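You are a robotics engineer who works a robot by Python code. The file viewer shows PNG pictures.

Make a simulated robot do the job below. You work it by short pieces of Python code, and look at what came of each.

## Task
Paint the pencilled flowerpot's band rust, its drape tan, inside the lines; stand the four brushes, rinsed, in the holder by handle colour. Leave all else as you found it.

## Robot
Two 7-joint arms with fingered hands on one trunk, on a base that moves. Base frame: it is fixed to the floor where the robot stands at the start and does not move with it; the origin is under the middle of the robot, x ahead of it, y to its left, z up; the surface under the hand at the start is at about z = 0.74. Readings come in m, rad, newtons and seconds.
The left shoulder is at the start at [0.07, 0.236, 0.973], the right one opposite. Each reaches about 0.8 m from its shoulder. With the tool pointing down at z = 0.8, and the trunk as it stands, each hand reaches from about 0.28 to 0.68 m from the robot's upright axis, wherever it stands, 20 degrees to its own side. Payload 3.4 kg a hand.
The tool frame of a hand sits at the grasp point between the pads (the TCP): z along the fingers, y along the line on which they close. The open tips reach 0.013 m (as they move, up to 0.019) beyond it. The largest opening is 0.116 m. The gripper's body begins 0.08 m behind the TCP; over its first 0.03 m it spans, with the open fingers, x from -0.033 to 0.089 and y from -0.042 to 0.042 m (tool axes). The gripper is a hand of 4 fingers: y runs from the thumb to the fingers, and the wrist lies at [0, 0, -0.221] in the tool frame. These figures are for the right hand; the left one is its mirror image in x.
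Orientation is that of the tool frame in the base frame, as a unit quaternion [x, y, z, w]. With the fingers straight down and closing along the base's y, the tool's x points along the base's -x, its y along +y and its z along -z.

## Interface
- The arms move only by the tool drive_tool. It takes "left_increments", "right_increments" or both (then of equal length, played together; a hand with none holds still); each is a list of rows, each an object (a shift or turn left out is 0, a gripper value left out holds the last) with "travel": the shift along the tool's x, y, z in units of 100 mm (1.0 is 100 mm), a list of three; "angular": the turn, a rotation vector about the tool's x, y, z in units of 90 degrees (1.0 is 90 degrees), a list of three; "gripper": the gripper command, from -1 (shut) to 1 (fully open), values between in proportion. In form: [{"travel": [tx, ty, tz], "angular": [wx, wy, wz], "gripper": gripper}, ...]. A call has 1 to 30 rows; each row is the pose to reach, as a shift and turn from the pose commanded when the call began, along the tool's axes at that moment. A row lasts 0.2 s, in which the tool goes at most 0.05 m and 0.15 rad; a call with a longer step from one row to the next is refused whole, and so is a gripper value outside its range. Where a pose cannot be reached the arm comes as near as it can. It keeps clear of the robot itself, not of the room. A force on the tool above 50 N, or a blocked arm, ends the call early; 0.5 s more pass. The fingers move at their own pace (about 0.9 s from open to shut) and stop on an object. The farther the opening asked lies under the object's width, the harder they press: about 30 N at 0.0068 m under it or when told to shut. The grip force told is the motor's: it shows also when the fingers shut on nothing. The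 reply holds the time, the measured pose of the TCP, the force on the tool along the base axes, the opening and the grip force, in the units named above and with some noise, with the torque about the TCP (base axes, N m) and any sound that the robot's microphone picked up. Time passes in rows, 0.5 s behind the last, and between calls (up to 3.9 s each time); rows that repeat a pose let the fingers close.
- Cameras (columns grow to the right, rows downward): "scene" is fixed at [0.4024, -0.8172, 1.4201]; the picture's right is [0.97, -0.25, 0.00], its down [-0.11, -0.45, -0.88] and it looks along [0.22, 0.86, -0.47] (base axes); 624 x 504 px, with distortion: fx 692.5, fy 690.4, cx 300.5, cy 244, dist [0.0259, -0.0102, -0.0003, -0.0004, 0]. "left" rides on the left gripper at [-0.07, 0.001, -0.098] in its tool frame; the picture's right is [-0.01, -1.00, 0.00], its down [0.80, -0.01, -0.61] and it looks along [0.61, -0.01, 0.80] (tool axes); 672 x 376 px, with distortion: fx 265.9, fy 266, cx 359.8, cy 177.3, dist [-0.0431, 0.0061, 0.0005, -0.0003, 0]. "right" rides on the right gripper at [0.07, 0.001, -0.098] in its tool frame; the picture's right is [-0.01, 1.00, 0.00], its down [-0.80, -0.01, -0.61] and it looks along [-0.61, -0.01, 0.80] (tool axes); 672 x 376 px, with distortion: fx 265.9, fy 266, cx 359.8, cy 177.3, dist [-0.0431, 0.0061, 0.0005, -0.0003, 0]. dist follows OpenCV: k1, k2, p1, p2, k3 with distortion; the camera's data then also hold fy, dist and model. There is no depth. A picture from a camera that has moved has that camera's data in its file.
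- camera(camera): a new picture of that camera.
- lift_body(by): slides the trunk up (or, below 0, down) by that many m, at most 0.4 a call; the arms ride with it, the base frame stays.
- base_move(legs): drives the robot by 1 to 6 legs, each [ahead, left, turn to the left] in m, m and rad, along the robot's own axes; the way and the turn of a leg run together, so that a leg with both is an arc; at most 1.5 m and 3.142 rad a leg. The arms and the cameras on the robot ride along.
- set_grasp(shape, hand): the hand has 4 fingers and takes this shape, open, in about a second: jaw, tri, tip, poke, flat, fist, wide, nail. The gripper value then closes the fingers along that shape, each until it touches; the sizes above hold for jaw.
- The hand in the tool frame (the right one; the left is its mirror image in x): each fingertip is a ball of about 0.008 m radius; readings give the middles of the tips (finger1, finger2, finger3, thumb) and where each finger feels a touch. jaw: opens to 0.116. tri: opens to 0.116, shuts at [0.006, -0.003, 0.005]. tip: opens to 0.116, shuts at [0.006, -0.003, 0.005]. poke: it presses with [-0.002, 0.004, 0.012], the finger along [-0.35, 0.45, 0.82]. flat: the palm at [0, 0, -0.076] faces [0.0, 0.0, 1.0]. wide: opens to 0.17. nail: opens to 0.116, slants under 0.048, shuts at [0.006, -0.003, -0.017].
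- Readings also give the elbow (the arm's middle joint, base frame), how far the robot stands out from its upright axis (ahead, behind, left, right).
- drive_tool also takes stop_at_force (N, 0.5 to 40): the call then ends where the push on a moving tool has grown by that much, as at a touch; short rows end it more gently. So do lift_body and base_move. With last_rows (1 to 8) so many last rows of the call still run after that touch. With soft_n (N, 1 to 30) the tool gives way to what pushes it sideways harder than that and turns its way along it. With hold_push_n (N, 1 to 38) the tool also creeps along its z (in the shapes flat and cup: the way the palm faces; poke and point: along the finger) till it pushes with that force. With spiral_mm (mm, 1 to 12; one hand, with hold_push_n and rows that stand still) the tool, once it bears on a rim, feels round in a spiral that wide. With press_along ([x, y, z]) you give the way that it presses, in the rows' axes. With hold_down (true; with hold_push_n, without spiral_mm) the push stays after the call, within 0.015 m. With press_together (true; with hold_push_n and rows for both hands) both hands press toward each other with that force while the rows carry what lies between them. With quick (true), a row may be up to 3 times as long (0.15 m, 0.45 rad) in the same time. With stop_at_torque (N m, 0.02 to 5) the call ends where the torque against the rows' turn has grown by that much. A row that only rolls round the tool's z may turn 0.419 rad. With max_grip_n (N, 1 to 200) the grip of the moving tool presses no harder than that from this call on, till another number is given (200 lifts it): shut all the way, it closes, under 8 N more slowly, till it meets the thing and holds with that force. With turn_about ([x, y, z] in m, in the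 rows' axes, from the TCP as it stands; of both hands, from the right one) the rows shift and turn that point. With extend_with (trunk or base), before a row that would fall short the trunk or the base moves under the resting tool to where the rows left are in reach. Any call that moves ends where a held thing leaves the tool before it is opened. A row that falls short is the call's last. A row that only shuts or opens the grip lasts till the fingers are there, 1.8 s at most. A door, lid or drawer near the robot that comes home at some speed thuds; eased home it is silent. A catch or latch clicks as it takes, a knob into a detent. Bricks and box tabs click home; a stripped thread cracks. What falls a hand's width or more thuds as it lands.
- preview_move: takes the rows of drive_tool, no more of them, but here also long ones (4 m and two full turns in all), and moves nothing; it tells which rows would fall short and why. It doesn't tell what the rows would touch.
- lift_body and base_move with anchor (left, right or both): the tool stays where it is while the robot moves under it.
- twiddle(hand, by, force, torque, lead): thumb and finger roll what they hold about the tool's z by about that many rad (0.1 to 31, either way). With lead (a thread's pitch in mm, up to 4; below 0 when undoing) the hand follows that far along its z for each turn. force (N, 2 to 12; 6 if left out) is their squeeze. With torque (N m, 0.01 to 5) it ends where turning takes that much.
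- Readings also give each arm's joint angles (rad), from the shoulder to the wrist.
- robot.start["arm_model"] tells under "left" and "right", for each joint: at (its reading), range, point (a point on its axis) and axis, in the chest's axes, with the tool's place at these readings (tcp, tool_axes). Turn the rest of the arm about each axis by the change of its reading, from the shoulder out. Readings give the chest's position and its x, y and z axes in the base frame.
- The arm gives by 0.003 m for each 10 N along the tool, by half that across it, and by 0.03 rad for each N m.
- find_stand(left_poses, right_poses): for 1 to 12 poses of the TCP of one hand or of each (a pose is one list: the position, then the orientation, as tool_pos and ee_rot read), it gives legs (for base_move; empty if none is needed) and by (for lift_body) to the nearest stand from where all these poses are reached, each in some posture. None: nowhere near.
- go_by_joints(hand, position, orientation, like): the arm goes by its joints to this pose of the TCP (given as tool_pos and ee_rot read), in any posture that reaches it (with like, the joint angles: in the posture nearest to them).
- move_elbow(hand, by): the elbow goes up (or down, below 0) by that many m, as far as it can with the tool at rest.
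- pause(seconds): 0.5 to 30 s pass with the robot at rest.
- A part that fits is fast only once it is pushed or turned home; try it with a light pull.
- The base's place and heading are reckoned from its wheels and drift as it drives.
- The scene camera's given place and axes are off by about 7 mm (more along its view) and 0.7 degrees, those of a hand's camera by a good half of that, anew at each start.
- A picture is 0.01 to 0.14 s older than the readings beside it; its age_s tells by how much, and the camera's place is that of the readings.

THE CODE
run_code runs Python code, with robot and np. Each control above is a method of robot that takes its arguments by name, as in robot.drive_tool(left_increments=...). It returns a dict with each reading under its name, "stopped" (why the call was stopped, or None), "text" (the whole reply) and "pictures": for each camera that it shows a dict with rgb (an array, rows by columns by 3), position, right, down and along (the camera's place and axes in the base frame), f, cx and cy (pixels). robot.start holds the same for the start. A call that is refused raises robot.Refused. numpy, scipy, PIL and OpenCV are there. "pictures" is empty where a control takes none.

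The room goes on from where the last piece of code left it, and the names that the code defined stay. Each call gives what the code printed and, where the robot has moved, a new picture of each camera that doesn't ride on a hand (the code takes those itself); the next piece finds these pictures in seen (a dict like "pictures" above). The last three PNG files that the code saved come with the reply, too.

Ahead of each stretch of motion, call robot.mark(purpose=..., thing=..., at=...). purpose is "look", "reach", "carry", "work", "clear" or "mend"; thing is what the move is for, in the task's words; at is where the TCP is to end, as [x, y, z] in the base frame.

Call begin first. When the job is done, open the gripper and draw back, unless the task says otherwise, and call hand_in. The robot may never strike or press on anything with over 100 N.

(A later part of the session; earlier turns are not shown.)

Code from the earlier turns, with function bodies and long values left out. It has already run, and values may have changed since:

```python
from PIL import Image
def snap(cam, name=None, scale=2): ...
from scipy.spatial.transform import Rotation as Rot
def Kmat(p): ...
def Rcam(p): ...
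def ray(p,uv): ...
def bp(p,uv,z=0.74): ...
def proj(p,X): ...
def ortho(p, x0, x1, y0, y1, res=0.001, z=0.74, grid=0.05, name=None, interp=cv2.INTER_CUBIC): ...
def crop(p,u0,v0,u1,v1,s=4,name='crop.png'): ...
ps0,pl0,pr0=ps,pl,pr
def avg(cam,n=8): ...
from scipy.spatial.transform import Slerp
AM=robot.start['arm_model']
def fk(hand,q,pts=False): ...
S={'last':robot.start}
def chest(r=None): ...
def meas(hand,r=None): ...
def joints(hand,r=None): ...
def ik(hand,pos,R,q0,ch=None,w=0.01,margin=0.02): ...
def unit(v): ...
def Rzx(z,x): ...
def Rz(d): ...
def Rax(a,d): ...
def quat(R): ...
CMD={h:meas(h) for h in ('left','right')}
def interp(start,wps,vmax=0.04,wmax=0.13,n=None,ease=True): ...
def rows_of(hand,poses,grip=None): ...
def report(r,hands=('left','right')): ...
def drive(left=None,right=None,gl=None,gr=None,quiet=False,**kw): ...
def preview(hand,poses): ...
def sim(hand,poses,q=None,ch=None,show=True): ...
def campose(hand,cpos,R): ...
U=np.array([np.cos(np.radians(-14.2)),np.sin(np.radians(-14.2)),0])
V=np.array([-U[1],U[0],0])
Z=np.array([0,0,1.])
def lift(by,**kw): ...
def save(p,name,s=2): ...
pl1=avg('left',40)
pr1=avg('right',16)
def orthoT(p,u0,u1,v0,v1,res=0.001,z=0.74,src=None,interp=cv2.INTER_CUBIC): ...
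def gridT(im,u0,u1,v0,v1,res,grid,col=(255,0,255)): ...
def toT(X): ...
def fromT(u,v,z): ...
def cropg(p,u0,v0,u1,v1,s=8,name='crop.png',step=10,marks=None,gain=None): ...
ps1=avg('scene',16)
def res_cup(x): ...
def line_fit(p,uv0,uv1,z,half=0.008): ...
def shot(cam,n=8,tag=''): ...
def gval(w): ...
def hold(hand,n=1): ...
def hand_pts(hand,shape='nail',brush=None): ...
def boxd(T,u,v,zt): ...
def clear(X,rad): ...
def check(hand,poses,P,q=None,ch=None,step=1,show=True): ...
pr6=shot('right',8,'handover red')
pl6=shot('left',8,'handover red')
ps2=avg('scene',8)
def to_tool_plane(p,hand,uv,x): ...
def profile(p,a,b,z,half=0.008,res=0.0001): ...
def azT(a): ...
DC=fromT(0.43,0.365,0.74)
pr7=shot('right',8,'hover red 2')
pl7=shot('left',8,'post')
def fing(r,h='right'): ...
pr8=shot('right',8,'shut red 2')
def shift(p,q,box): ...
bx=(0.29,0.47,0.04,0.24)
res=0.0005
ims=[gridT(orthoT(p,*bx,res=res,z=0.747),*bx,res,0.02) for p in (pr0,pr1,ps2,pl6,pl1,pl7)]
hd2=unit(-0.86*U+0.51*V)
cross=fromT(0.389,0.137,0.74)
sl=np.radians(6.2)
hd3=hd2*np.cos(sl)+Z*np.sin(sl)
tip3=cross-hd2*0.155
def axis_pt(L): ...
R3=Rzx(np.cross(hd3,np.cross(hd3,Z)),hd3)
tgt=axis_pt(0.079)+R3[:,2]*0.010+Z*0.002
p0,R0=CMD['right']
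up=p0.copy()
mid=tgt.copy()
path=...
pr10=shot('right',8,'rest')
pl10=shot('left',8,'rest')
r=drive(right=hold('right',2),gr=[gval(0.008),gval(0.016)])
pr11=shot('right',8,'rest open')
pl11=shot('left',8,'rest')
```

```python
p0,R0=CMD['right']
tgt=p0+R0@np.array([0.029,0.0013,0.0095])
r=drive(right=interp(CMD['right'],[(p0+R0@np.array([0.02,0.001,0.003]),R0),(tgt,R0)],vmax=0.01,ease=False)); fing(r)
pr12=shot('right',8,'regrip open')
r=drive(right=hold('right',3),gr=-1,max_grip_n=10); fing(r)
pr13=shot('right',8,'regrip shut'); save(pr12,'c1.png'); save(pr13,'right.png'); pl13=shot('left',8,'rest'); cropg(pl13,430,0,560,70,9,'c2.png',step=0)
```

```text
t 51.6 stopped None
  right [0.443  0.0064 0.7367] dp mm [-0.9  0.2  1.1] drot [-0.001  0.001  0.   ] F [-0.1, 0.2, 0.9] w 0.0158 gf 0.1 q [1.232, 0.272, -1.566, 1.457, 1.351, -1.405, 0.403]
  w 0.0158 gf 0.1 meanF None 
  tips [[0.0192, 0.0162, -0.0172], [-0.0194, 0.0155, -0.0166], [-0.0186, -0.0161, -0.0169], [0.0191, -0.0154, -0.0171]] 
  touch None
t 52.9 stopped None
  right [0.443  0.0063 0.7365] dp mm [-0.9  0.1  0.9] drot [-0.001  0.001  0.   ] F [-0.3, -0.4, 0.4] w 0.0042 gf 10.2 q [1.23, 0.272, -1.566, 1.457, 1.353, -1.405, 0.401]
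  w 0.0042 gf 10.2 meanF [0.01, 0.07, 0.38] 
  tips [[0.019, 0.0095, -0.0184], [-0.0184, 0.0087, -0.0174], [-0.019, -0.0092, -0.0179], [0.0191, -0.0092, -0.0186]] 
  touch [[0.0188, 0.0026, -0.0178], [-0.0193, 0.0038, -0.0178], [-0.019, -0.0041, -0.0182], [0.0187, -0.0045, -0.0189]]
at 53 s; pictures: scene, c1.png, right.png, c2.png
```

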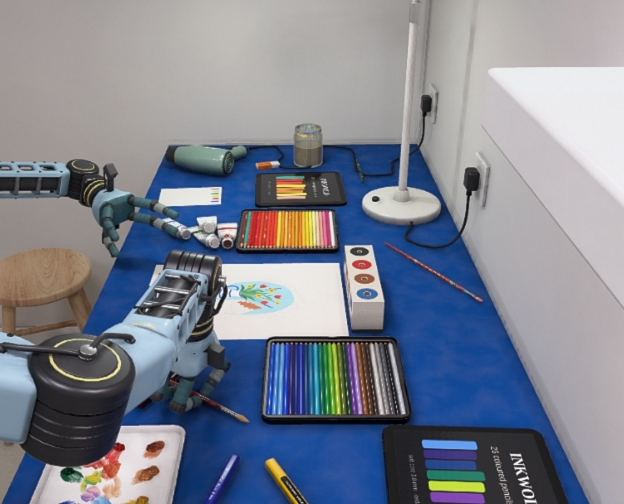

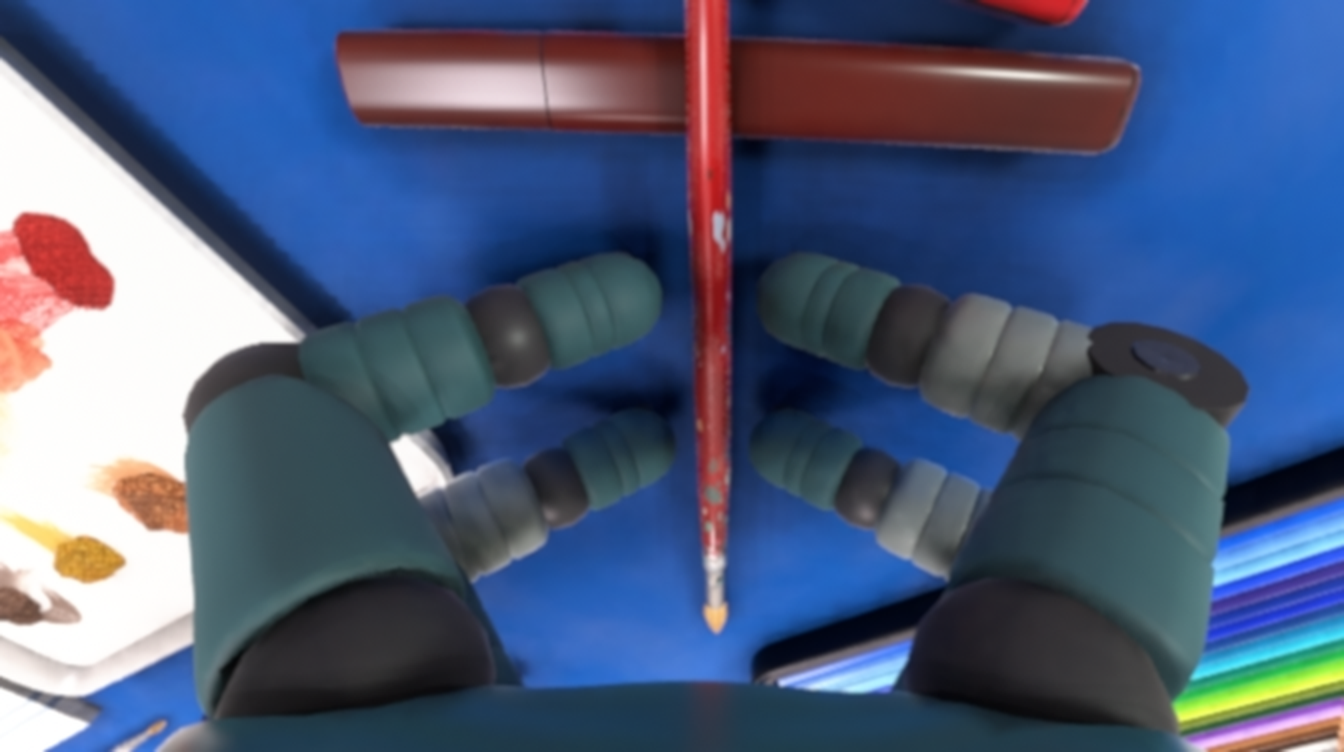

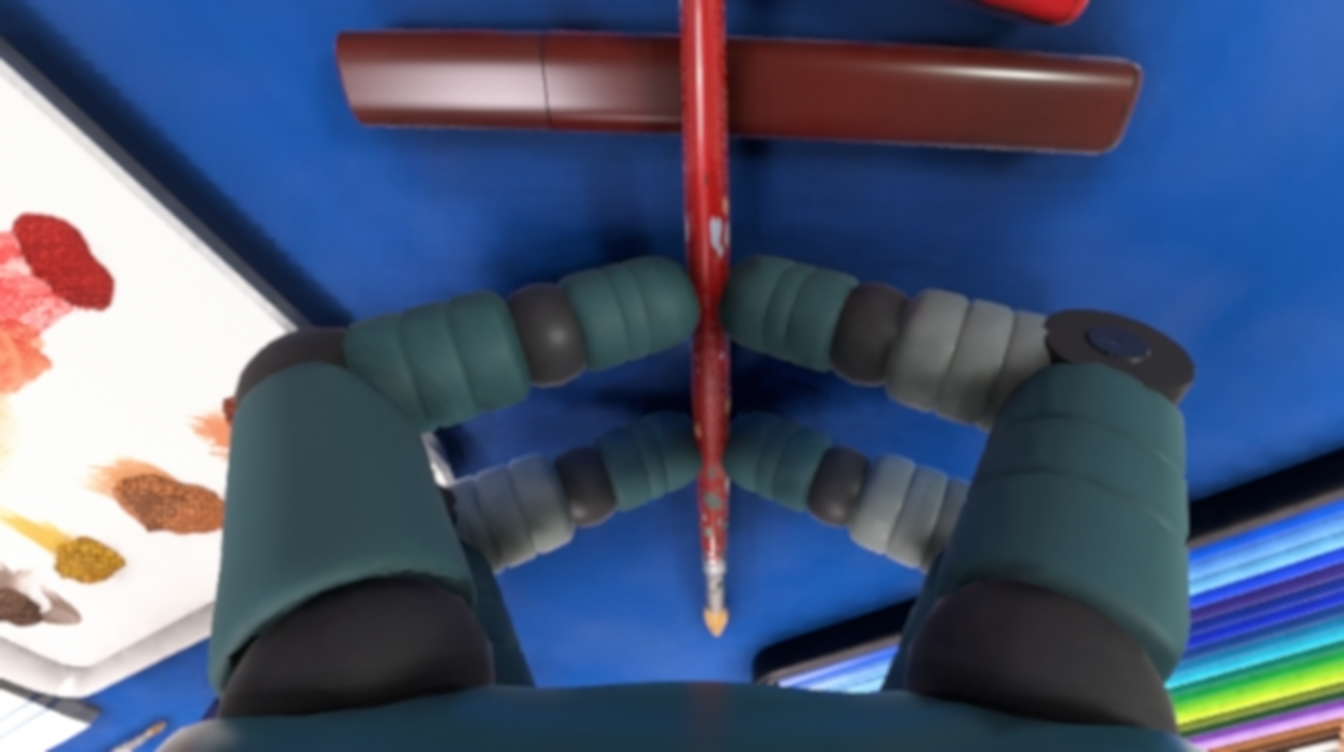

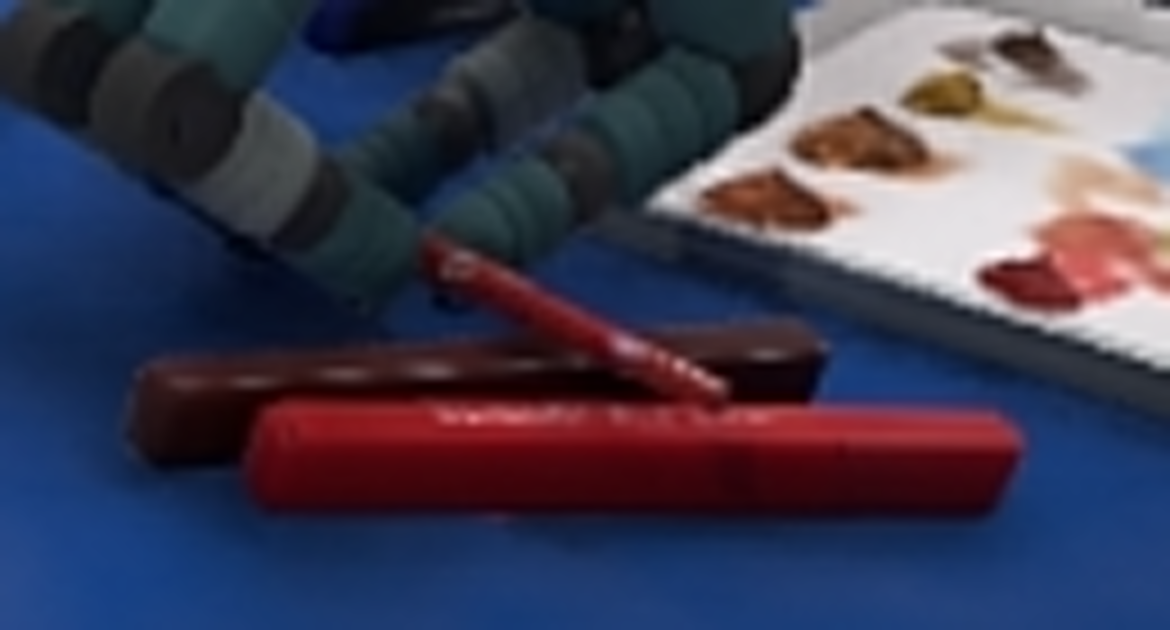

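```python
pr13=shot('right',16,'regrip shut')
robot.mark(purpose='carry',thing='red brush to the rust paint',at=[0.39,-0.07,0.87])
p0,R0=CMD['right']
r=drive(right=[(p0+Z*d,R0) for d in (0.006,0.016,0.03,0.04)]); fing(r); report(r)
pr14=shot('right',16,'regrip lifted')
for box in ((346,60,364,128),(351,270,365,320)): print(box,shift(pr13,pr14,box))
save(pr14,'right.png')
TIP=np.array([-0.107,0,-0.0185])
def Rpaint(psi,tilt=0):
    t=np.radians(tilt); return Rzx(azT(psi)*np.cos(t)-Z*np.sin(t),Z)
def at_tip(X,R,tip=None): return (np.array(X)-R@(TIP if tip is None else tip),R)
for psi in (50,65,80):
    R=Rpaint(psi); q=np.array([0.588,0.733,-0.887,1.635,2.499,-0.901,-0.052]); print(psi)
    check('right',[at_tip(fromT(*x),R) for x in ((0.40,-0.04,0.745),(0.41,0.15,0.76),(0.47,0.37,0.741),(0.39,0.42,0.741),(0.41,0.31,0.741))],hand_pts('right','nail'),q=q)
```

```text
t 54.2 stopped None
  right [0.4442 0.0069 0.7749] dp mm [ 0.3  0.7 -0.7] drot [-0.001  0.001  0.   ] F [0.3, -1.0, -0.1] w 0.0037 gf 10.6 q [1.283, 0.291, -1.517, 1.518, 1.393, -1.48, 0.431]
  w 0.0037 gf 10.6 meanF None 
  tips [[0.019, 0.0095, -0.0184], [-0.0184, 0.0087, -0.0174], [-0.019, -0.0092, -0.0179], [0.0189, -0.0086, -0.0177]] 
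  touch [[0.0183, 0.0029, -0.018], [-0.0184, 0.0036, -0.0174], [-0.0187, -0.0041, -0.0185], [0.0193, -0.004, -0.0184]]
t 54.2 stopped None
  left [0.4087 0.4102 0.8239] dp mm [-0.2  0.3  2.7] drot [0.004 0.003 0.004] F [-0.2, 0.0, -0.1] w 0.1157 gf 0.2 q [-0.471, 0.981, 0.382, 1.41, 2.471, -1.342, -0.187]
  right [0.4442 0.0069 0.7749] dp mm [ 0.3  0.7 -0.7] drot [-0.001  0.001  0.   ] F [0.3, -1.0, -0.1] w 0.0037 gf 10.6 q [1.283, 0.291, -1.517, 1.518, 1.393, -1.48, 0.431]
(346, 60, 364, 128) (array([ 0.14, -0.35], dtype=float32), 0.956)
(351, 270, 365, 320) (array([-0.02,  0.39], dtype=float32), 0.917)
50
0 [ 0.412 -0.026  0.852] [-0.72  0.56 -0.11  2.34  2.27 -0.19 -0.37] 0.0 0.0 elb [ 0.03 -0.38  0.9 ] {}
1 [0.422 0.164 0.867] [-0.52 -0.38 -0.38  2.09  0.89 -0.51  0.2 ] 0.0 0.0 elb [ 0.   -0.13  0.86] {}
2 [0.482 0.384 0.848] [ 0.45 -0.38 -0.86  0.99  1.65  0.29  0.03] 0.0 0.0 elb [ 0.22 -0.06  0.88] {'table': 0.048}
3 [0.402 0.434 0.848] [ 0.8  -0.38 -1.57  0.94  2.22  0.75  0.24] 0.008 0.03 elb [ 0.26 -0.04  0.92] {'table': 0.048}
4 [0.422 0.324 0.848] [ 0.77  0.03 -1.57  1.48  2.27  0.86  0.12] 0.0 0.0 elb [ 0.31 -0.15  0.9 ] {'table': 0.048}
worst {'table': 0.048, 'cup': 0.257, 'sharp': 0.321, 'holder': 0.173, 'wall': 0.422}
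65
0 [ 0.408 -0.023  0.852] [-0.61  0.76 -0.08  2.23  2.4  -0.41 -0.3 ] 0.0 0.0 elb [ 0.08 -0.41  0.91] {}
1 [0.418 0.167 0.867] [-0.27 -0.03 -0.39  2.06  1.07 -0.59  0.44] 0.0 0.0 elb [ 0.08 -0.2   0.82] {}
2 [0.478 0.387 0.848] [ 0.42 -0.38 -0.64  1.01  1.54 -0.15  0.01] 0.0 0.0 elb [ 0.22 -0.07  0.88] {'table': 0.048}
3 [0.398 0.437 0.848] [ 0.53 -0.38 -1.09  0.95  1.67  0.21  0.21] 0.0 0.0 elb [ 0.23 -0.06  0.89] {'table': 0.048}
4 [0.418 0.327 0.848] [ 0.03 -0.3  -0.62  1.5   0.91 -0.3   0.45] 0.0 0.0 elb [ 0.13 -0.11  0.84] {'table': 0.048}
worst {'table': 0.048, 'cup': 0.252, 'sharp': 0.312, 'holder': 0.159, 'wall': 0.408}
80
0 [ 0.403 -0.022  0.852] [-0.4   0.96 -0.2   2.09  2.6  -0.63 -0.35] 0.0 0.0 elb [ 0.14 -0.43  0.93] {}
1 [0.413 0.168 0.867] [ 0.44  0.69 -1.06  1.95  2.44 -0.12 -0.15] 0.0 0.0 elb [ 0.27 -0.33  0.89] {}
2 [0.473 0.388 0.848] [ 0.73 -0.19 -1.    0.87  2.43 -0.31 -0.37] 0.0 0.0 elb [ 0.29 -0.09  0.91] {'table': 0.048}
3 [0.393 0.438 0.848] [ 0.61 -0.34 -1.03  0.89  2.39 -0.17 -0.46] 0.0 0.0 elb [ 0.25 -0.06  0.9 ] {'table': 0.048}
4 [0.413 0.328 0.848] [ 0.62  0.14 -1.2   1.43  2.49 -0.05 -0.3 ] 0.0 0.0 elb [ 0.29 -0.18  0.88] {'table': 0.048}
worst {'table': 0.048, 'cup': 0.21, 'sharp': 0.307, 'holder': 0.149, 'wall': 0.397}
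at 54 s; pictures: scene, right.png
```

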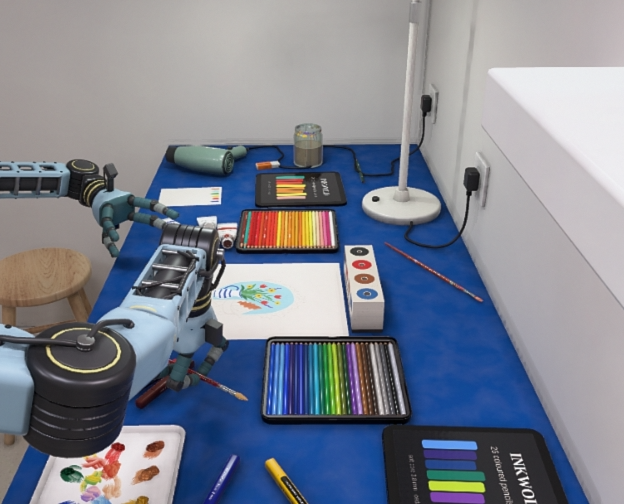

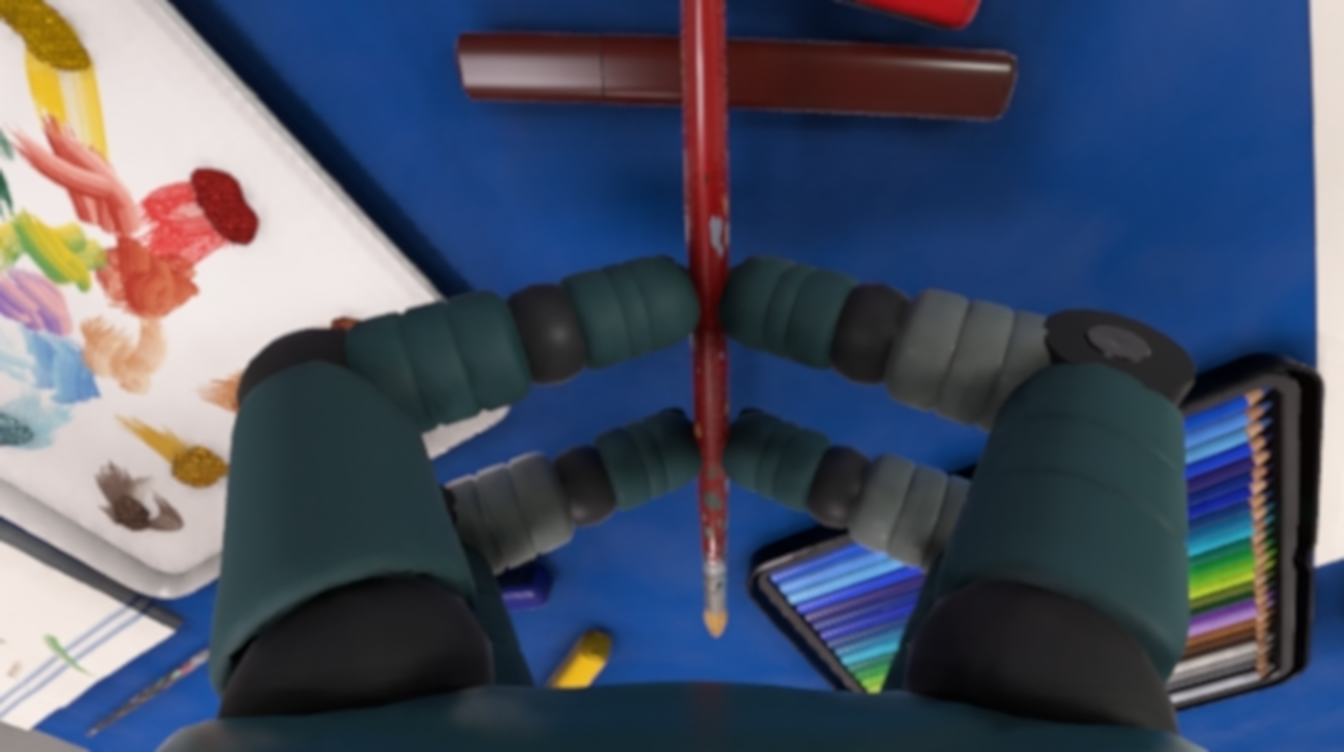

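```python
cropg(pr1,530,40,672,330,4,'c1.png',step=20)
cropg(pl0,380,110,540,320,5,'c2.png',step=20)
cropg(pl7,560,180,672,376,5,'c3.png',step=20,gain=(0,160))
```

```text
at 54 s; pictures: c1.png, c2.png, c3.png
```

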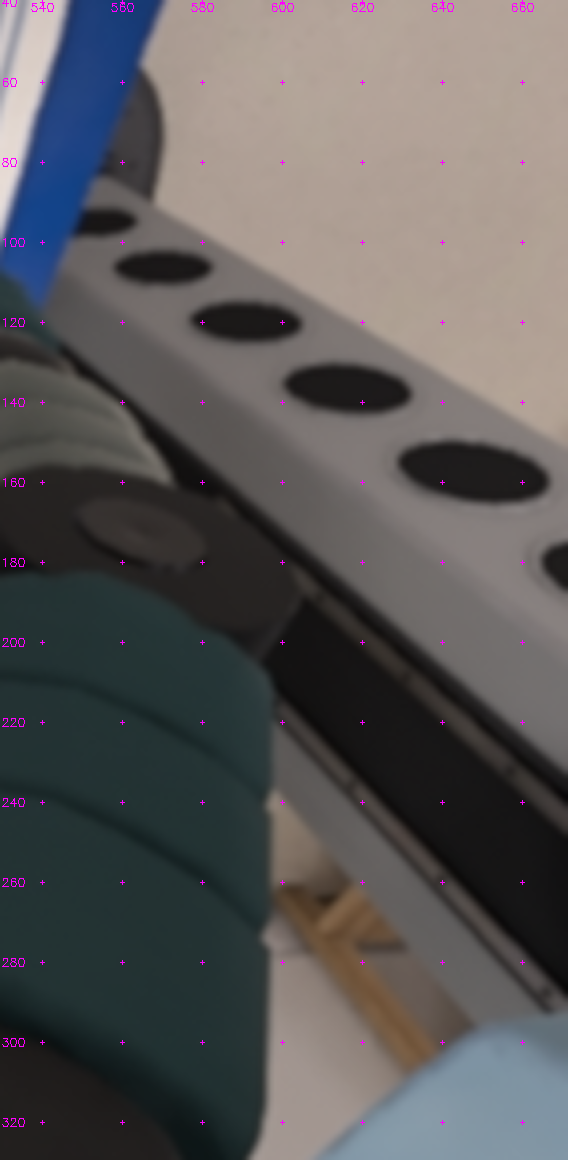

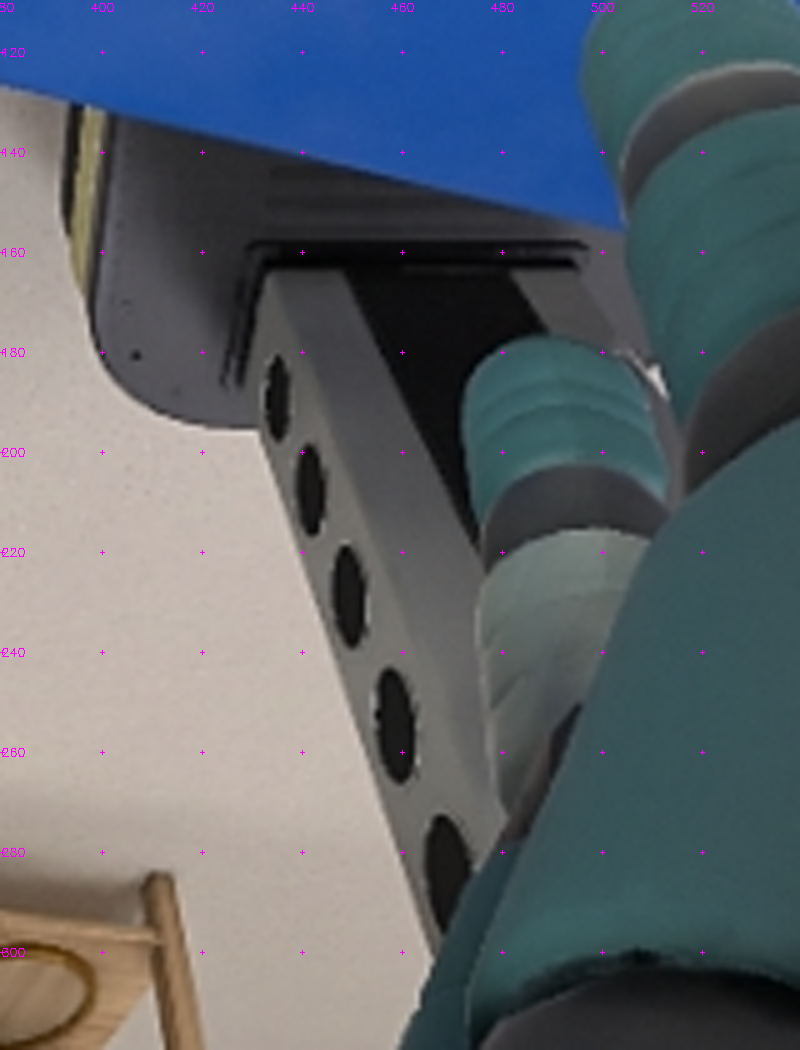

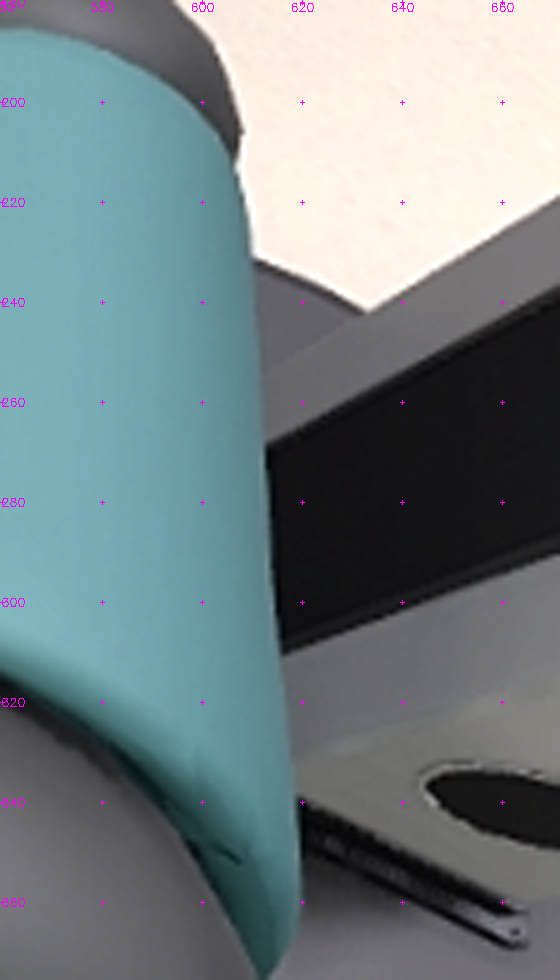

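```python
def vline(p,uv):
    d=ray(p,uv)[0]; return p['position'][:2],unit(d[:2])
def inter2(a,b):
    t=np.linalg.solve(np.stack([a[1],-b[1]],1),b[0]-a[0]); return a[0]+a[1]*t[0]
print('front-left',inter2(vline(pr1,(620,266)),vline(pl0,(460,224))),inter2(vline(pr1,(620,266)),vline(pl7,(660,319))))
print('front-right',inter2(vline(pr1,(660,195)),vline(pl0,(497,167))),inter2(vline(pr1,(660,195)),vline(pl7,(660,224))))
print('base left side', bp(pl0,[(392,150),(399,180),(425,195)],0.2))
# holder from the scene + right pictures
cropg(pr6,530,85,672,225,7,'c1.png'); cropg(ps1,335,235,400,340,10,'c2.png',step=5)
```

```text
front-left [-0.0514  0.1046] [-0.0544  0.109 ]
front-right [-0.0587 -0.1022] [-0.0562 -0.1047]
base left side [[-0.0411  0.2448  0.2   ]
 [-0.1731  0.2074  0.2   ]
 [-0.2474  0.0967  0.2   ]]
at 54 s; pictures: c1.png, c2.png
```

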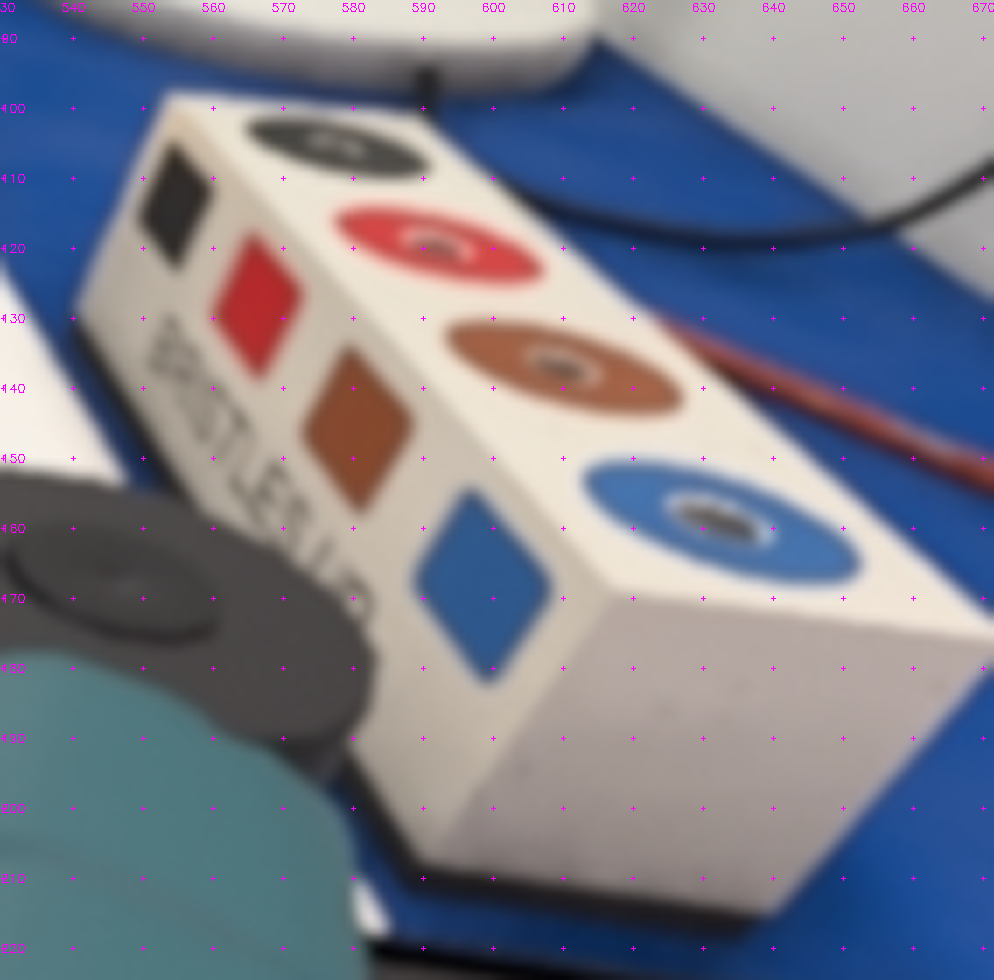

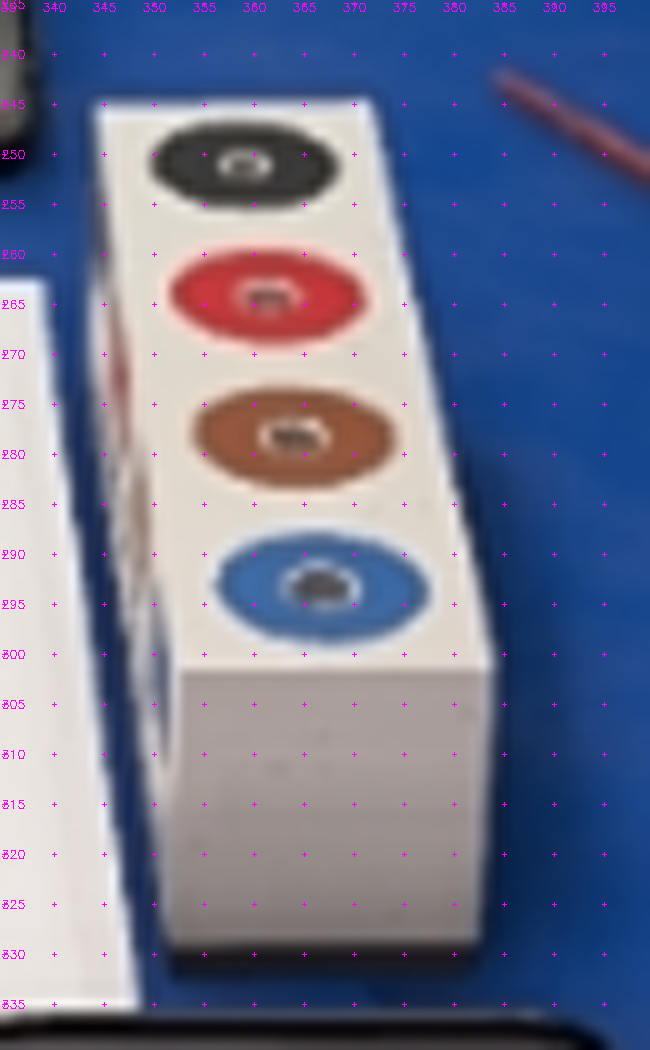

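```python
def tri(obs):
    A=np.zeros((3,3));b=np.zeros(3)
    for p,uv in obs:
        d=ray(p,uv)[0]; M=np.eye(3)-np.outer(d,d); A+=M; b+=M@p['position']
    X=np.linalg.solve(A,b); return X,[np.round(proj(p,X)-np.array(uv),1) for p,uv in obs]
HS={'black':(359.0,251.1),'red':(361.4,264.2),'brown':(364.0,278.3),'blue':(366.8,293.3)}
HR={'black':(577.8,105.6),'red':(592.2,119.6),'brown':(610.1,137.1),'blue':(632.6,159.2)}
for k in HS:
    X,e=tri([(ps1,HS[k]),(pr6,HR[k])]); print(k,toT(X),e, toT(bp(ps1,HS[k],0.805)))
b1=bp(ps1,(351.7,332.7)); b2=bp(ps1,(382.3,332.7)); print(toT(b1),toT(b2))
for z in (0.795,0.80,0.805,0.81): print(z,toT(bp(ps1,[(352.5,301.7),(384,301.7)],z)))
def chest_at(u,v,hdg,zc):  # hdg in base-frame degrees
    p=fromT(u,v,zc); return p,Rz(hdg)
def eval_stand(ch,items):
    for name,(p,R),q0 in items:
        q,e1,e2=ik('right',p,R,np.array(q0,float),ch); rg=np.array(AM['right']['range']); m=np.minimum(q-rg[:,0],rg[:,1]-q).min()
        J=fk('right',q,True)[2]@ch[1].T+ch[0]
        print(f'  {name:8s}',np.round(q,2),'err',round(e1,3),round(e2,2),'margin',round(m,2),'elb',np.round(toT(J[3]),2))
qh=[0.588,0.733,-0.887,1.635,2.499,-0.901,-0.052]; qd=[1.26,1.17,-1.6,1.57,1.44,-1.25,-2.4]
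for st in ((0.04,0.20,0,1.09),(0.06,0.24,0,1.06),(0.03,0.17,10,1.09)):
    ch=chest_at(*st); print(st)
    items=[('pal'+str(a),at_tip(fromT(0.40,0.0,0.745),Rpaint(a)),qh) for a in (45,70)]+[('pap'+str(a),at_tip(fromT(0.43,0.365,0.741),Rpaint(a)),qh) for a in (30,70,95)]
    items+=[('cup',at_tip(fromT(0.672,-0.285,0.77),Rpaint(0)),qh),('blue',(fromT(0.605,-0.22,0.731),Rzx(-Z,V)),[1.26,1.17,-1.6,1.57,1.44,-1.25,0.7]),
            ('hold',(fromT(0.73,0.47,0.86),Rzx(azT(35),-Z)),[0.588,0.733,-0.887,1,1.5,-0.5,-2])]
    eval_stand(ch,items)
```

```text
black [0.7    0.4479 0.8044] [array([-0.2, -0.4]), array([0.1, 0.6])] [0.7001 0.4451 0.805 ]
red [0.7008 0.3995 0.8038] [array([-0.2, -0.5]), array([0.1, 0.8])] [0.7007 0.3952 0.805 ]
brown [0.7016 0.3505 0.8031] [array([-0.1, -0.6]), array([0. , 0.9])] [0.7013 0.3452 0.805 ]
blue [0.7025 0.3016 0.8026] [array([-0.1, -0.6]), array([-0.1,  1. ])] [0.702  0.2957 0.805 ]
[0.6775 0.2739 0.74  ] [0.7293 0.274  0.74  ]
0.795 [[0.6777 0.2852 0.795 ]
 [0.7303 0.2853 0.795 ]]
0.8 [[0.677  0.2774 0.8   ]
 [0.7292 0.2774 0.8   ]]
0.805 [[0.6763 0.2696 0.805 ]
 [0.728  0.2696 0.805 ]]
0.81 [[0.6756 0.2618 0.81  ]
 [0.7269 0.2618 0.81  ]]
(0.04, 0.2, 0, 1.09)
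  pal45    [-1.05  0.15  0.53  2.31  2.29 -0.83 -0.26] err 0.0 0.0 margin 0.1 elb [-0.04 -0.12  0.93]
  pal70    [-0.86  0.43  0.57  2.09  2.32 -1.2  -0.14] err 0.0 0.0 margin 0.29 elb [ 0.03 -0.18  0.91]
  pap30    [-0.15  0.08 -0.94  1.92  1.74  0.67 -0.32] err 0.0 0.0 margin 0.48 elb [ 0.14 -0.02  0.82]
  pap70    [ 0.29  0.58 -1.06  1.99  2.37  0.12 -0.26] err 0.0 0.0 margin 0.49 elb [ 0.28 -0.12  0.86]
  pap95    [ 0.47  0.59 -1.02  1.76  2.35 -0.48 -0.09] err 0.0 0.0 margin 0.51 elb [ 0.32 -0.11  0.88]
  cup      [-0.33  0.74  0.52  1.5   2.43 -0.18 -0.06] err 0.0 0.0 margin 0.44 elb [ 0.17 -0.21  0.9 ]
  blue     [ 1.22  1.3  -1.57  1.22  1.6  -1.22  0.16] err 0.0 0.0 margin 0.78 elb [ 0.32 -0.24  1.06]
  hold     [ 0.9  -0.26 -0.83  0.51  1.43  0.33 -2.47] err 0.0 0.0 margin 0.14 elb [0.35 0.13 0.95]
(0.06, 0.24, 0, 1.06)
  pal45    [-1.08  0.05  0.74  2.34  2.31 -1.01 -0.14] err 0.0 0.0 margin 0.08 elb [-0.03 -0.06  0.91]
  pal70    [-0.88  0.34  0.77  2.11  2.34 -1.38 -0.04] err 0.0 0.0 margin 0.27 elb [ 0.04 -0.12  0.88]
  pap30    [-0.29  0.17 -0.92  2.15  1.81  0.66 -0.46] err 0.0 0.0 margin 0.36 elb [ 0.13 -0.01  0.79]
  pap70    [ 0.26  0.77 -1.05  2.2   2.42  0.19 -0.25] err 0.0 0.0 margin 0.31 elb [ 0.29 -0.12  0.86]
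  pap95    [ 0.43  0.77 -0.99  1.98  2.37 -0.43 -0.03] err 0.0 0.0 margin 0.49 elb [ 0.33 -0.12  0.87]
  cup      [-0.44  0.8   0.67  1.51  2.37 -0.25  0.09] err 0.0 0.0 margin 0.5 elb [ 0.18 -0.19  0.89]
  blue     [ 1.26  1.42 -1.56  1.26  1.62 -1.28  0.08] err 0.0 0.0 margin 0.73 elb [ 0.31 -0.22  1.04]
  hold     [ 0.92  0.11 -1.21  1.1   2.32  0.54 -2.98] err 0.0 0.0 margin 0.02 elb [0.4  0.08 0.9 ]
(0.03, 0.17, 10, 1.09)
  pal45    [-1.13 -0.08  0.59  2.35  2.3  -0.88 -0.33] err 0.0 0.0 margin 0.02 elb [-0.03 -0.11  0.95]
  pal70    [-0.99  0.25  0.68  2.15  2.34 -1.2  -0.2 ] err 0.0 0.0 margin 0.16 elb [ 0.04 -0.18  0.93]
  pap30    [-0.15  0.08 -0.86  1.93  1.71  0.77 -0.29] err 0.0 0.0 margin 0.48 elb [ 0.17 -0.03  0.82]
  pap70    [ 0.15  0.61 -0.89  2.03  2.33  0.18 -0.27] err 0.0 0.0 margin 0.48 elb [ 0.29 -0.12  0.86]
  pap95    [ 0.36  0.69 -0.91  1.83  2.4  -0.39 -0.13] err 0.0 0.0 margin 0.46 elb [ 0.34 -0.12  0.89]
  cup      [-0.56  0.61  0.78  1.61  2.38 -0.17 -0.02] err 0.0 0.0 margin 0.48 elb [ 0.17 -0.21  0.9 ]
  blue     [ 1.21  1.55 -1.64  1.38  1.65 -1.14  0.23] err 0.0 0.0 margin 0.86 elb [ 0.33 -0.25  1.08]
  hold     [ 0.81 -0.09 -0.7   0.73  1.69  0.35 -2.81] err 0.0 0.0 margin 0.19 elb [0.36 0.11 0.92]
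at 54 s; pictures: none, as the robot has not moved
```

```python
X,e=tri([(ps1,(38,273)),(pl0,(85,135))]); print('seat',X,toT(X),e)
print('feet left cam',toT(bp(pl0,[(238,121)],0.0)))
print('feet scene',toT(bp(ps1,[(8,443)],0.0)))
for z in (0.45,0.5,0.55): print(z,toT(bp(ps1,[(38,273),(91,268),(38,297),(38,248)],z)))
```

```text
seat [0.0882 1.1326 0.3574] [-0.1924  1.1196  0.3574] [array([3.1, 2.3]), array([-1.5,  3.8])]
feet left cam [-0.2385  0.8193  0.    ]
feet scene [-0.2373  0.7887  0.    ]
0.45 [[-0.1369  0.9743  0.45  ]
 [ 0.0019  1.0022  0.45  ]
 [-0.0951  0.8493  0.45  ]
 [-0.1862  1.1219  0.45  ]]
0.5 [[-0.0994  0.8884  0.5   ]
 [ 0.0322  0.9148  0.5   ]
 [-0.0598  0.7698  0.5   ]
 [-0.1461  1.0283  0.5   ]]
0.55 [[-0.0619  0.8024  0.55  ]
 [ 0.0625  0.8274  0.55  ]
 [-0.0244  0.6903  0.55  ]
 [-0.1061  0.9347  0.55  ]]
at 54 s; pictures: none, as the robot has not moved
```

```python
def base(legs,**kw):
    r=robot.base_move(legs=legs,**kw); S['last']=r
    print('moved',{h:np.round((meas(h,r)[0]-CMD[h][0])*1000,1) for h in CMD})
    for h in CMD: CMD[h]=meas(h,r)
    report(r); print(r['robot x, y, heading'],r['chest position']); return r
pl14=shot('left',16,'post before base move')
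r=base([[0.095,0.175,0]],anchor='both'); fing(r)
pr15=shot('right',16,'after base'); pl15=shot('left',16,'post after base move')
for box in ((346,60,364,128),(351,270,365,320)): print(box,shift(pr14,pr15,box))
print('left view shift',shift(pl14,pl15,(230,40,420,130)), 'predicted',proj(pl15,DC)-proj(pl14,DC))
save(pr15,'right.png')
```

```text
moved {'left': array([ 0.1, -1.9,  3.3]), 'right': array([-0.4, -2.2,  0.3])}
t 59.0 stopped None
  left [0.409  0.408  0.8245] dp mm [0. 0. 0.] drot [0. 0. 0.] F [-0.8, -0.3, 0.3] w 0.1157 gf 0.0 q [-0.993, 0.649, 0.499, 2.194, 2.246, -0.96, -0.119]
  right [0.4435 0.004  0.7759] dp mm [0. 0. 0.] drot [0. 0. 0.] F [0.0, 0.2, -0.4] w 0.0037 gf 10.5 q [1.215, 1.026, -1.527, 2.201, 1.367, -1.428, 0.387]
[0.0931, 0.1771, -0.005] [0.0955, 0.1762, 1.0919]
  w 0.0037 gf 10.5 meanF None 
  tips [[0.019, 0.0095, -0.0184], [-0.0184, 0.0087, -0.0174], [-0.019, -0.0092, -0.0179], [0.0189, -0.0086, -0.0177]] 
  touch [[0.019, 0.0033, -0.0184], [-0.0193, 0.004, -0.0177], [-0.0199, -0.0036, -0.0182], [0.019, -0.0038, -0.0179]]
(346, 60, 364, 128) (array([-0.  ,  0.13], dtype=float32), 0.995)
(351, 270, 365, 320) (array([0.05, 0.07], dtype=float32), 0.995)
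left view shift (array([0.55, 0.08], dtype=float32), 0.996) predicted [-0.4427  1.3733]
at 59 s; pictures: scene, right.png
```

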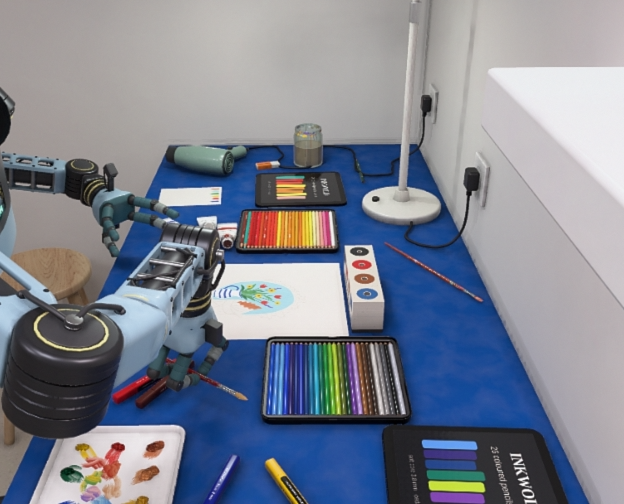

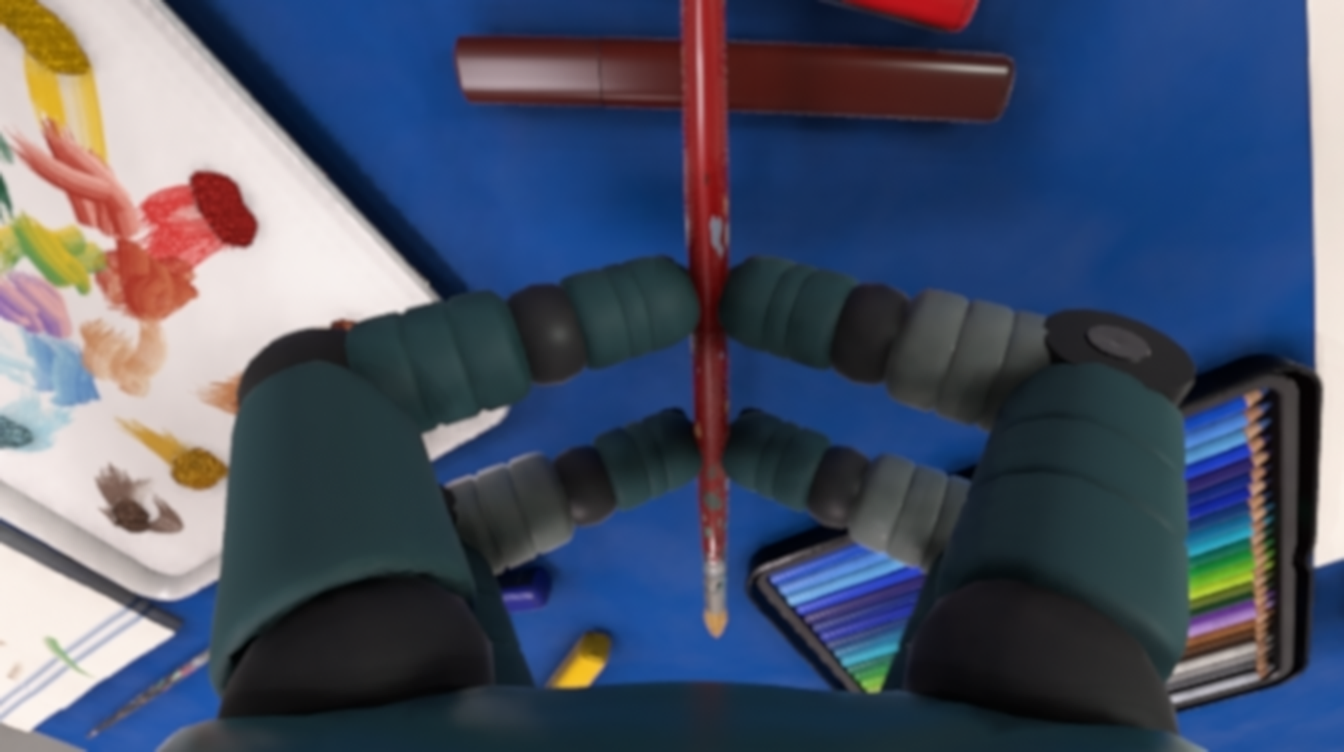

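```python
bx=(0.35,0.45,-0.11,0.06); res=0.0003
ims=[gridT(orthoT(p,*bx,res=res,z=0.744),*bx,res,0.02) for p in (pr7,pr8,pr10,pr13,pl10,ps2)]
Image.fromarray(np.vstack([np.hstack(ims[:2]),np.hstack(ims[2:4]),np.hstack(ims[4:])])).save('c1.png')
RP=Rpaint(70)
tgt=at_tip(fromT(0.40,0.010,0.775),RP)
path=interp(CMD['right'],[(CMD['right'][0]*0.6+tgt[0]*0.4+Z*0.03,Slerp([0,1],Rot.from_matrix([CMD['right'][1],RP]))(0.45).as_matrix()),tgt])
print(len(path),preview('right',path))
check('right',path,hand_pts('right','nail',(-0.107,0.092,-0.018)),step=2)
print([np.round(toT(p+R@TIP),3) for p,R in path])
```

```text
16 every row is in reach
right fingertips at the last pose, as now bent (base frame): [[0.397, -0.092, 0.9], [0.397, -0.092, 0.862], [0.382, -0.082, 0.862], [0.382, -0.082, 0.9]]
0 [0.428 0.11  0.781] [ 1.21  1.08 -1.51  2.2   1.41 -1.38  0.37] 0.0 0.0 elb [ 0.37 -0.2   1.04] {'table': 0.039}
2 [0.426 0.1   0.803] [ 1.18  1.29 -1.44  2.25  1.59 -1.2   0.3 ] 0.0 0.0 elb [ 0.33 -0.24  1.05] {'table': 0.042}
4 [0.423 0.09  0.824] [ 1.14  1.48 -1.43  2.28  1.82 -1.01  0.18] 0.0 0.0 elb [ 0.29 -0.27  1.07] {'table': 0.043}
6 [0.42  0.08  0.846] [ 1.13  1.66 -1.47  2.29  2.11 -0.86 -0.01] 0.0 0.0 elb [ 0.24 -0.28  1.09] {'table': 0.046}
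8 [0.417 0.068 0.855] [ 1.14  1.79 -1.61  2.28  2.44 -0.75 -0.28] 0.0 0.0 elb [ 0.21 -0.29  1.1 ] {'table': 0.038}
10 [0.414 0.055 0.864] [ 1.22  1.88 -1.81  2.26  2.78 -0.74 -0.57] 0.0 0.0 elb [ 0.18 -0.29  1.1 ] {'table': 0.031}
12 [0.41  0.043 0.872] [ 1.62  2.03 -2.26  2.24  2.84 -0.81 -0.6 ] 0.0 0.0 elb [ 0.14 -0.29  1.07] {'table': 0.028}
14 [0.407 0.03  0.88 ] [ 1.84  2.25 -2.49  2.23  2.84 -0.88 -0.55] 0.0 0.0 elb [ 0.08 -0.27  1.03] {'table': 0.03}
15 [0.406 0.027 0.882] [ 1.87  2.31 -2.53  2.22  2.84 -0.9  -0.53] 0.0 0.0 elb [ 0.07 -0.26  1.02] {'table': 0.031}
worst {'table': 0.028, 'cup': 0.226, 'sharp': 0.288, 'holder': 0.235, 'wall': 0.407}
[array([0.519, 0.051, 0.784]), array([0.513, 0.039, 0.785]), array([0.506, 0.029, 0.786]), array([0.499, 0.021, 0.787]), array([0.491, 0.013, 0.788]), array([0.482, 0.008, 0.789]), array([0.474, 0.003, 0.79 ]), array([ 0.464, -0.   ,  0.787]), array([ 0.455, -0.003,  0.782]), array([ 0.446, -0.004,  0.778]), array([ 0.436, -0.004,  0.775]), array([ 0.427, -0.002,  0.773]), array([0.419, 0.   , 0.772]), array([0.411, 0.004, 0.773]), array([0.403, 0.008, 0.774]), array([0.4  , 0.01 , 0.775])]
at 59 s; pictures: scene, c1.png
```

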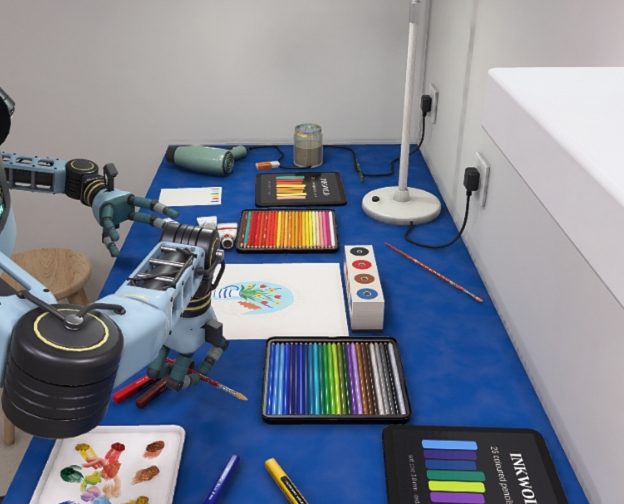

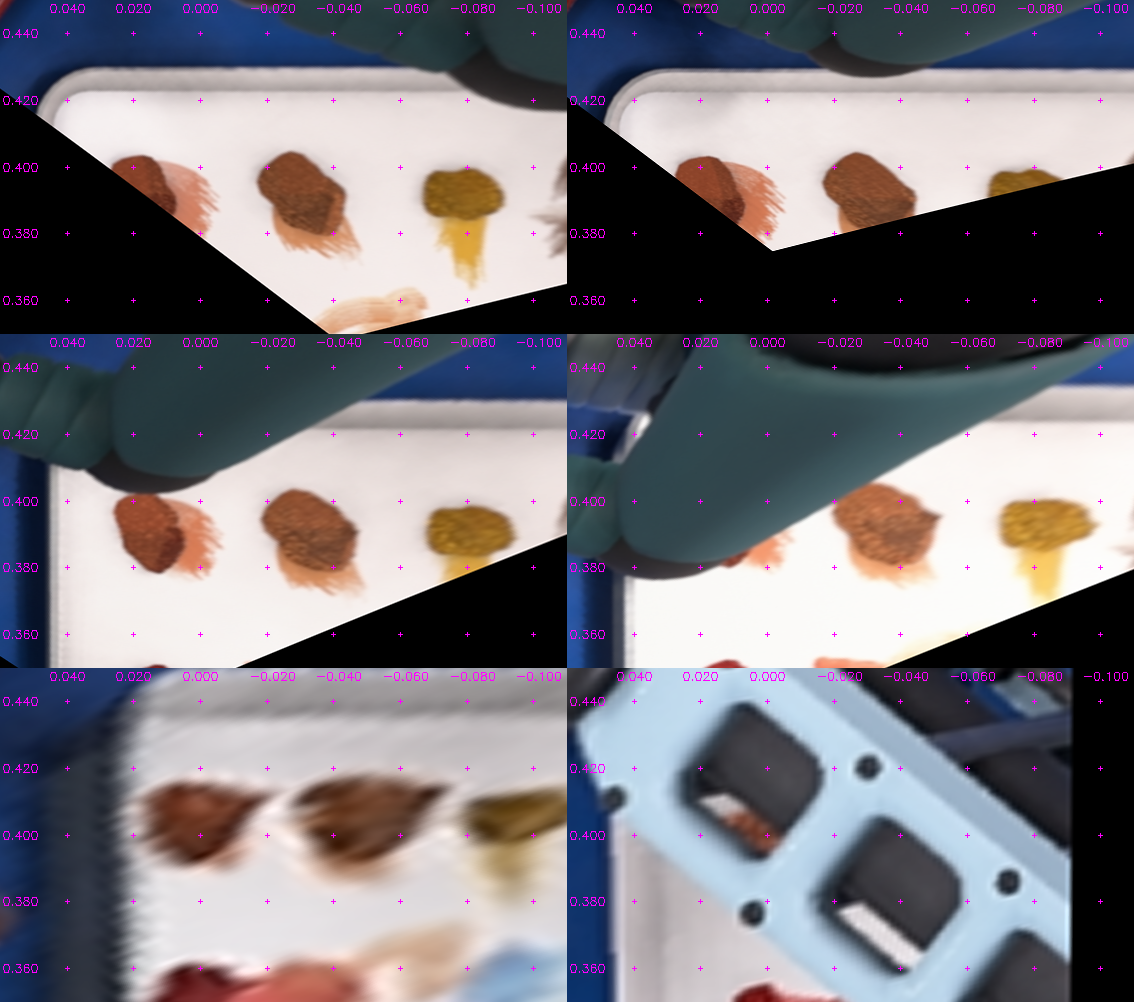

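```python
tgt=at_tip(fromT(0.397,0.015,0.773),RP)
path=interp(CMD['right'],[(CMD['right'][0]*0.6+tgt[0]*0.4+Z*0.035,Slerp([0,1],Rot.from_matrix([CMD['right'][1],RP]))(0.45).as_matrix()),tgt])
robot.mark(purpose='carry',thing='red brush to the rust paint',at=tgt[0].tolist())
r=drive(right=path); fing(r)
pr16=shot('right',16,'over rust'); pl16=shot('left',16,'over rust')
save(pr16,'right.png'); cropg(pl16,480,0,600,60,9,'c2.png',step=10)
```

```text
t 63.3 stopped None
  right [ 0.3966 -0.0665  0.878 ] dp mm [-2.3  1.  -2. ] drot [-0.002 -0.003  0.003] F [0.5, -1.0, -0.1] w 0.0032 gf 10.1 q [1.827, 2.29, -2.525, 2.244, 2.88, -0.881, -0.59]
  w 0.0032 gf 10.1 meanF None 
  tips [[0.019, 0.0095, -0.0184], [-0.0184, 0.0087, -0.0174], [-0.019, -0.0092, -0.0179], [0.0189, -0.0086, -0.0177]] 
  touch [[0.0188, 0.0031, -0.0177], [-0.0189, 0.0032, -0.0177], [-0.0182, -0.004, -0.0181], [0.0195, -0.0025, -0.0183]]
at 63 s; pictures: scene, right.png, c2.png
```

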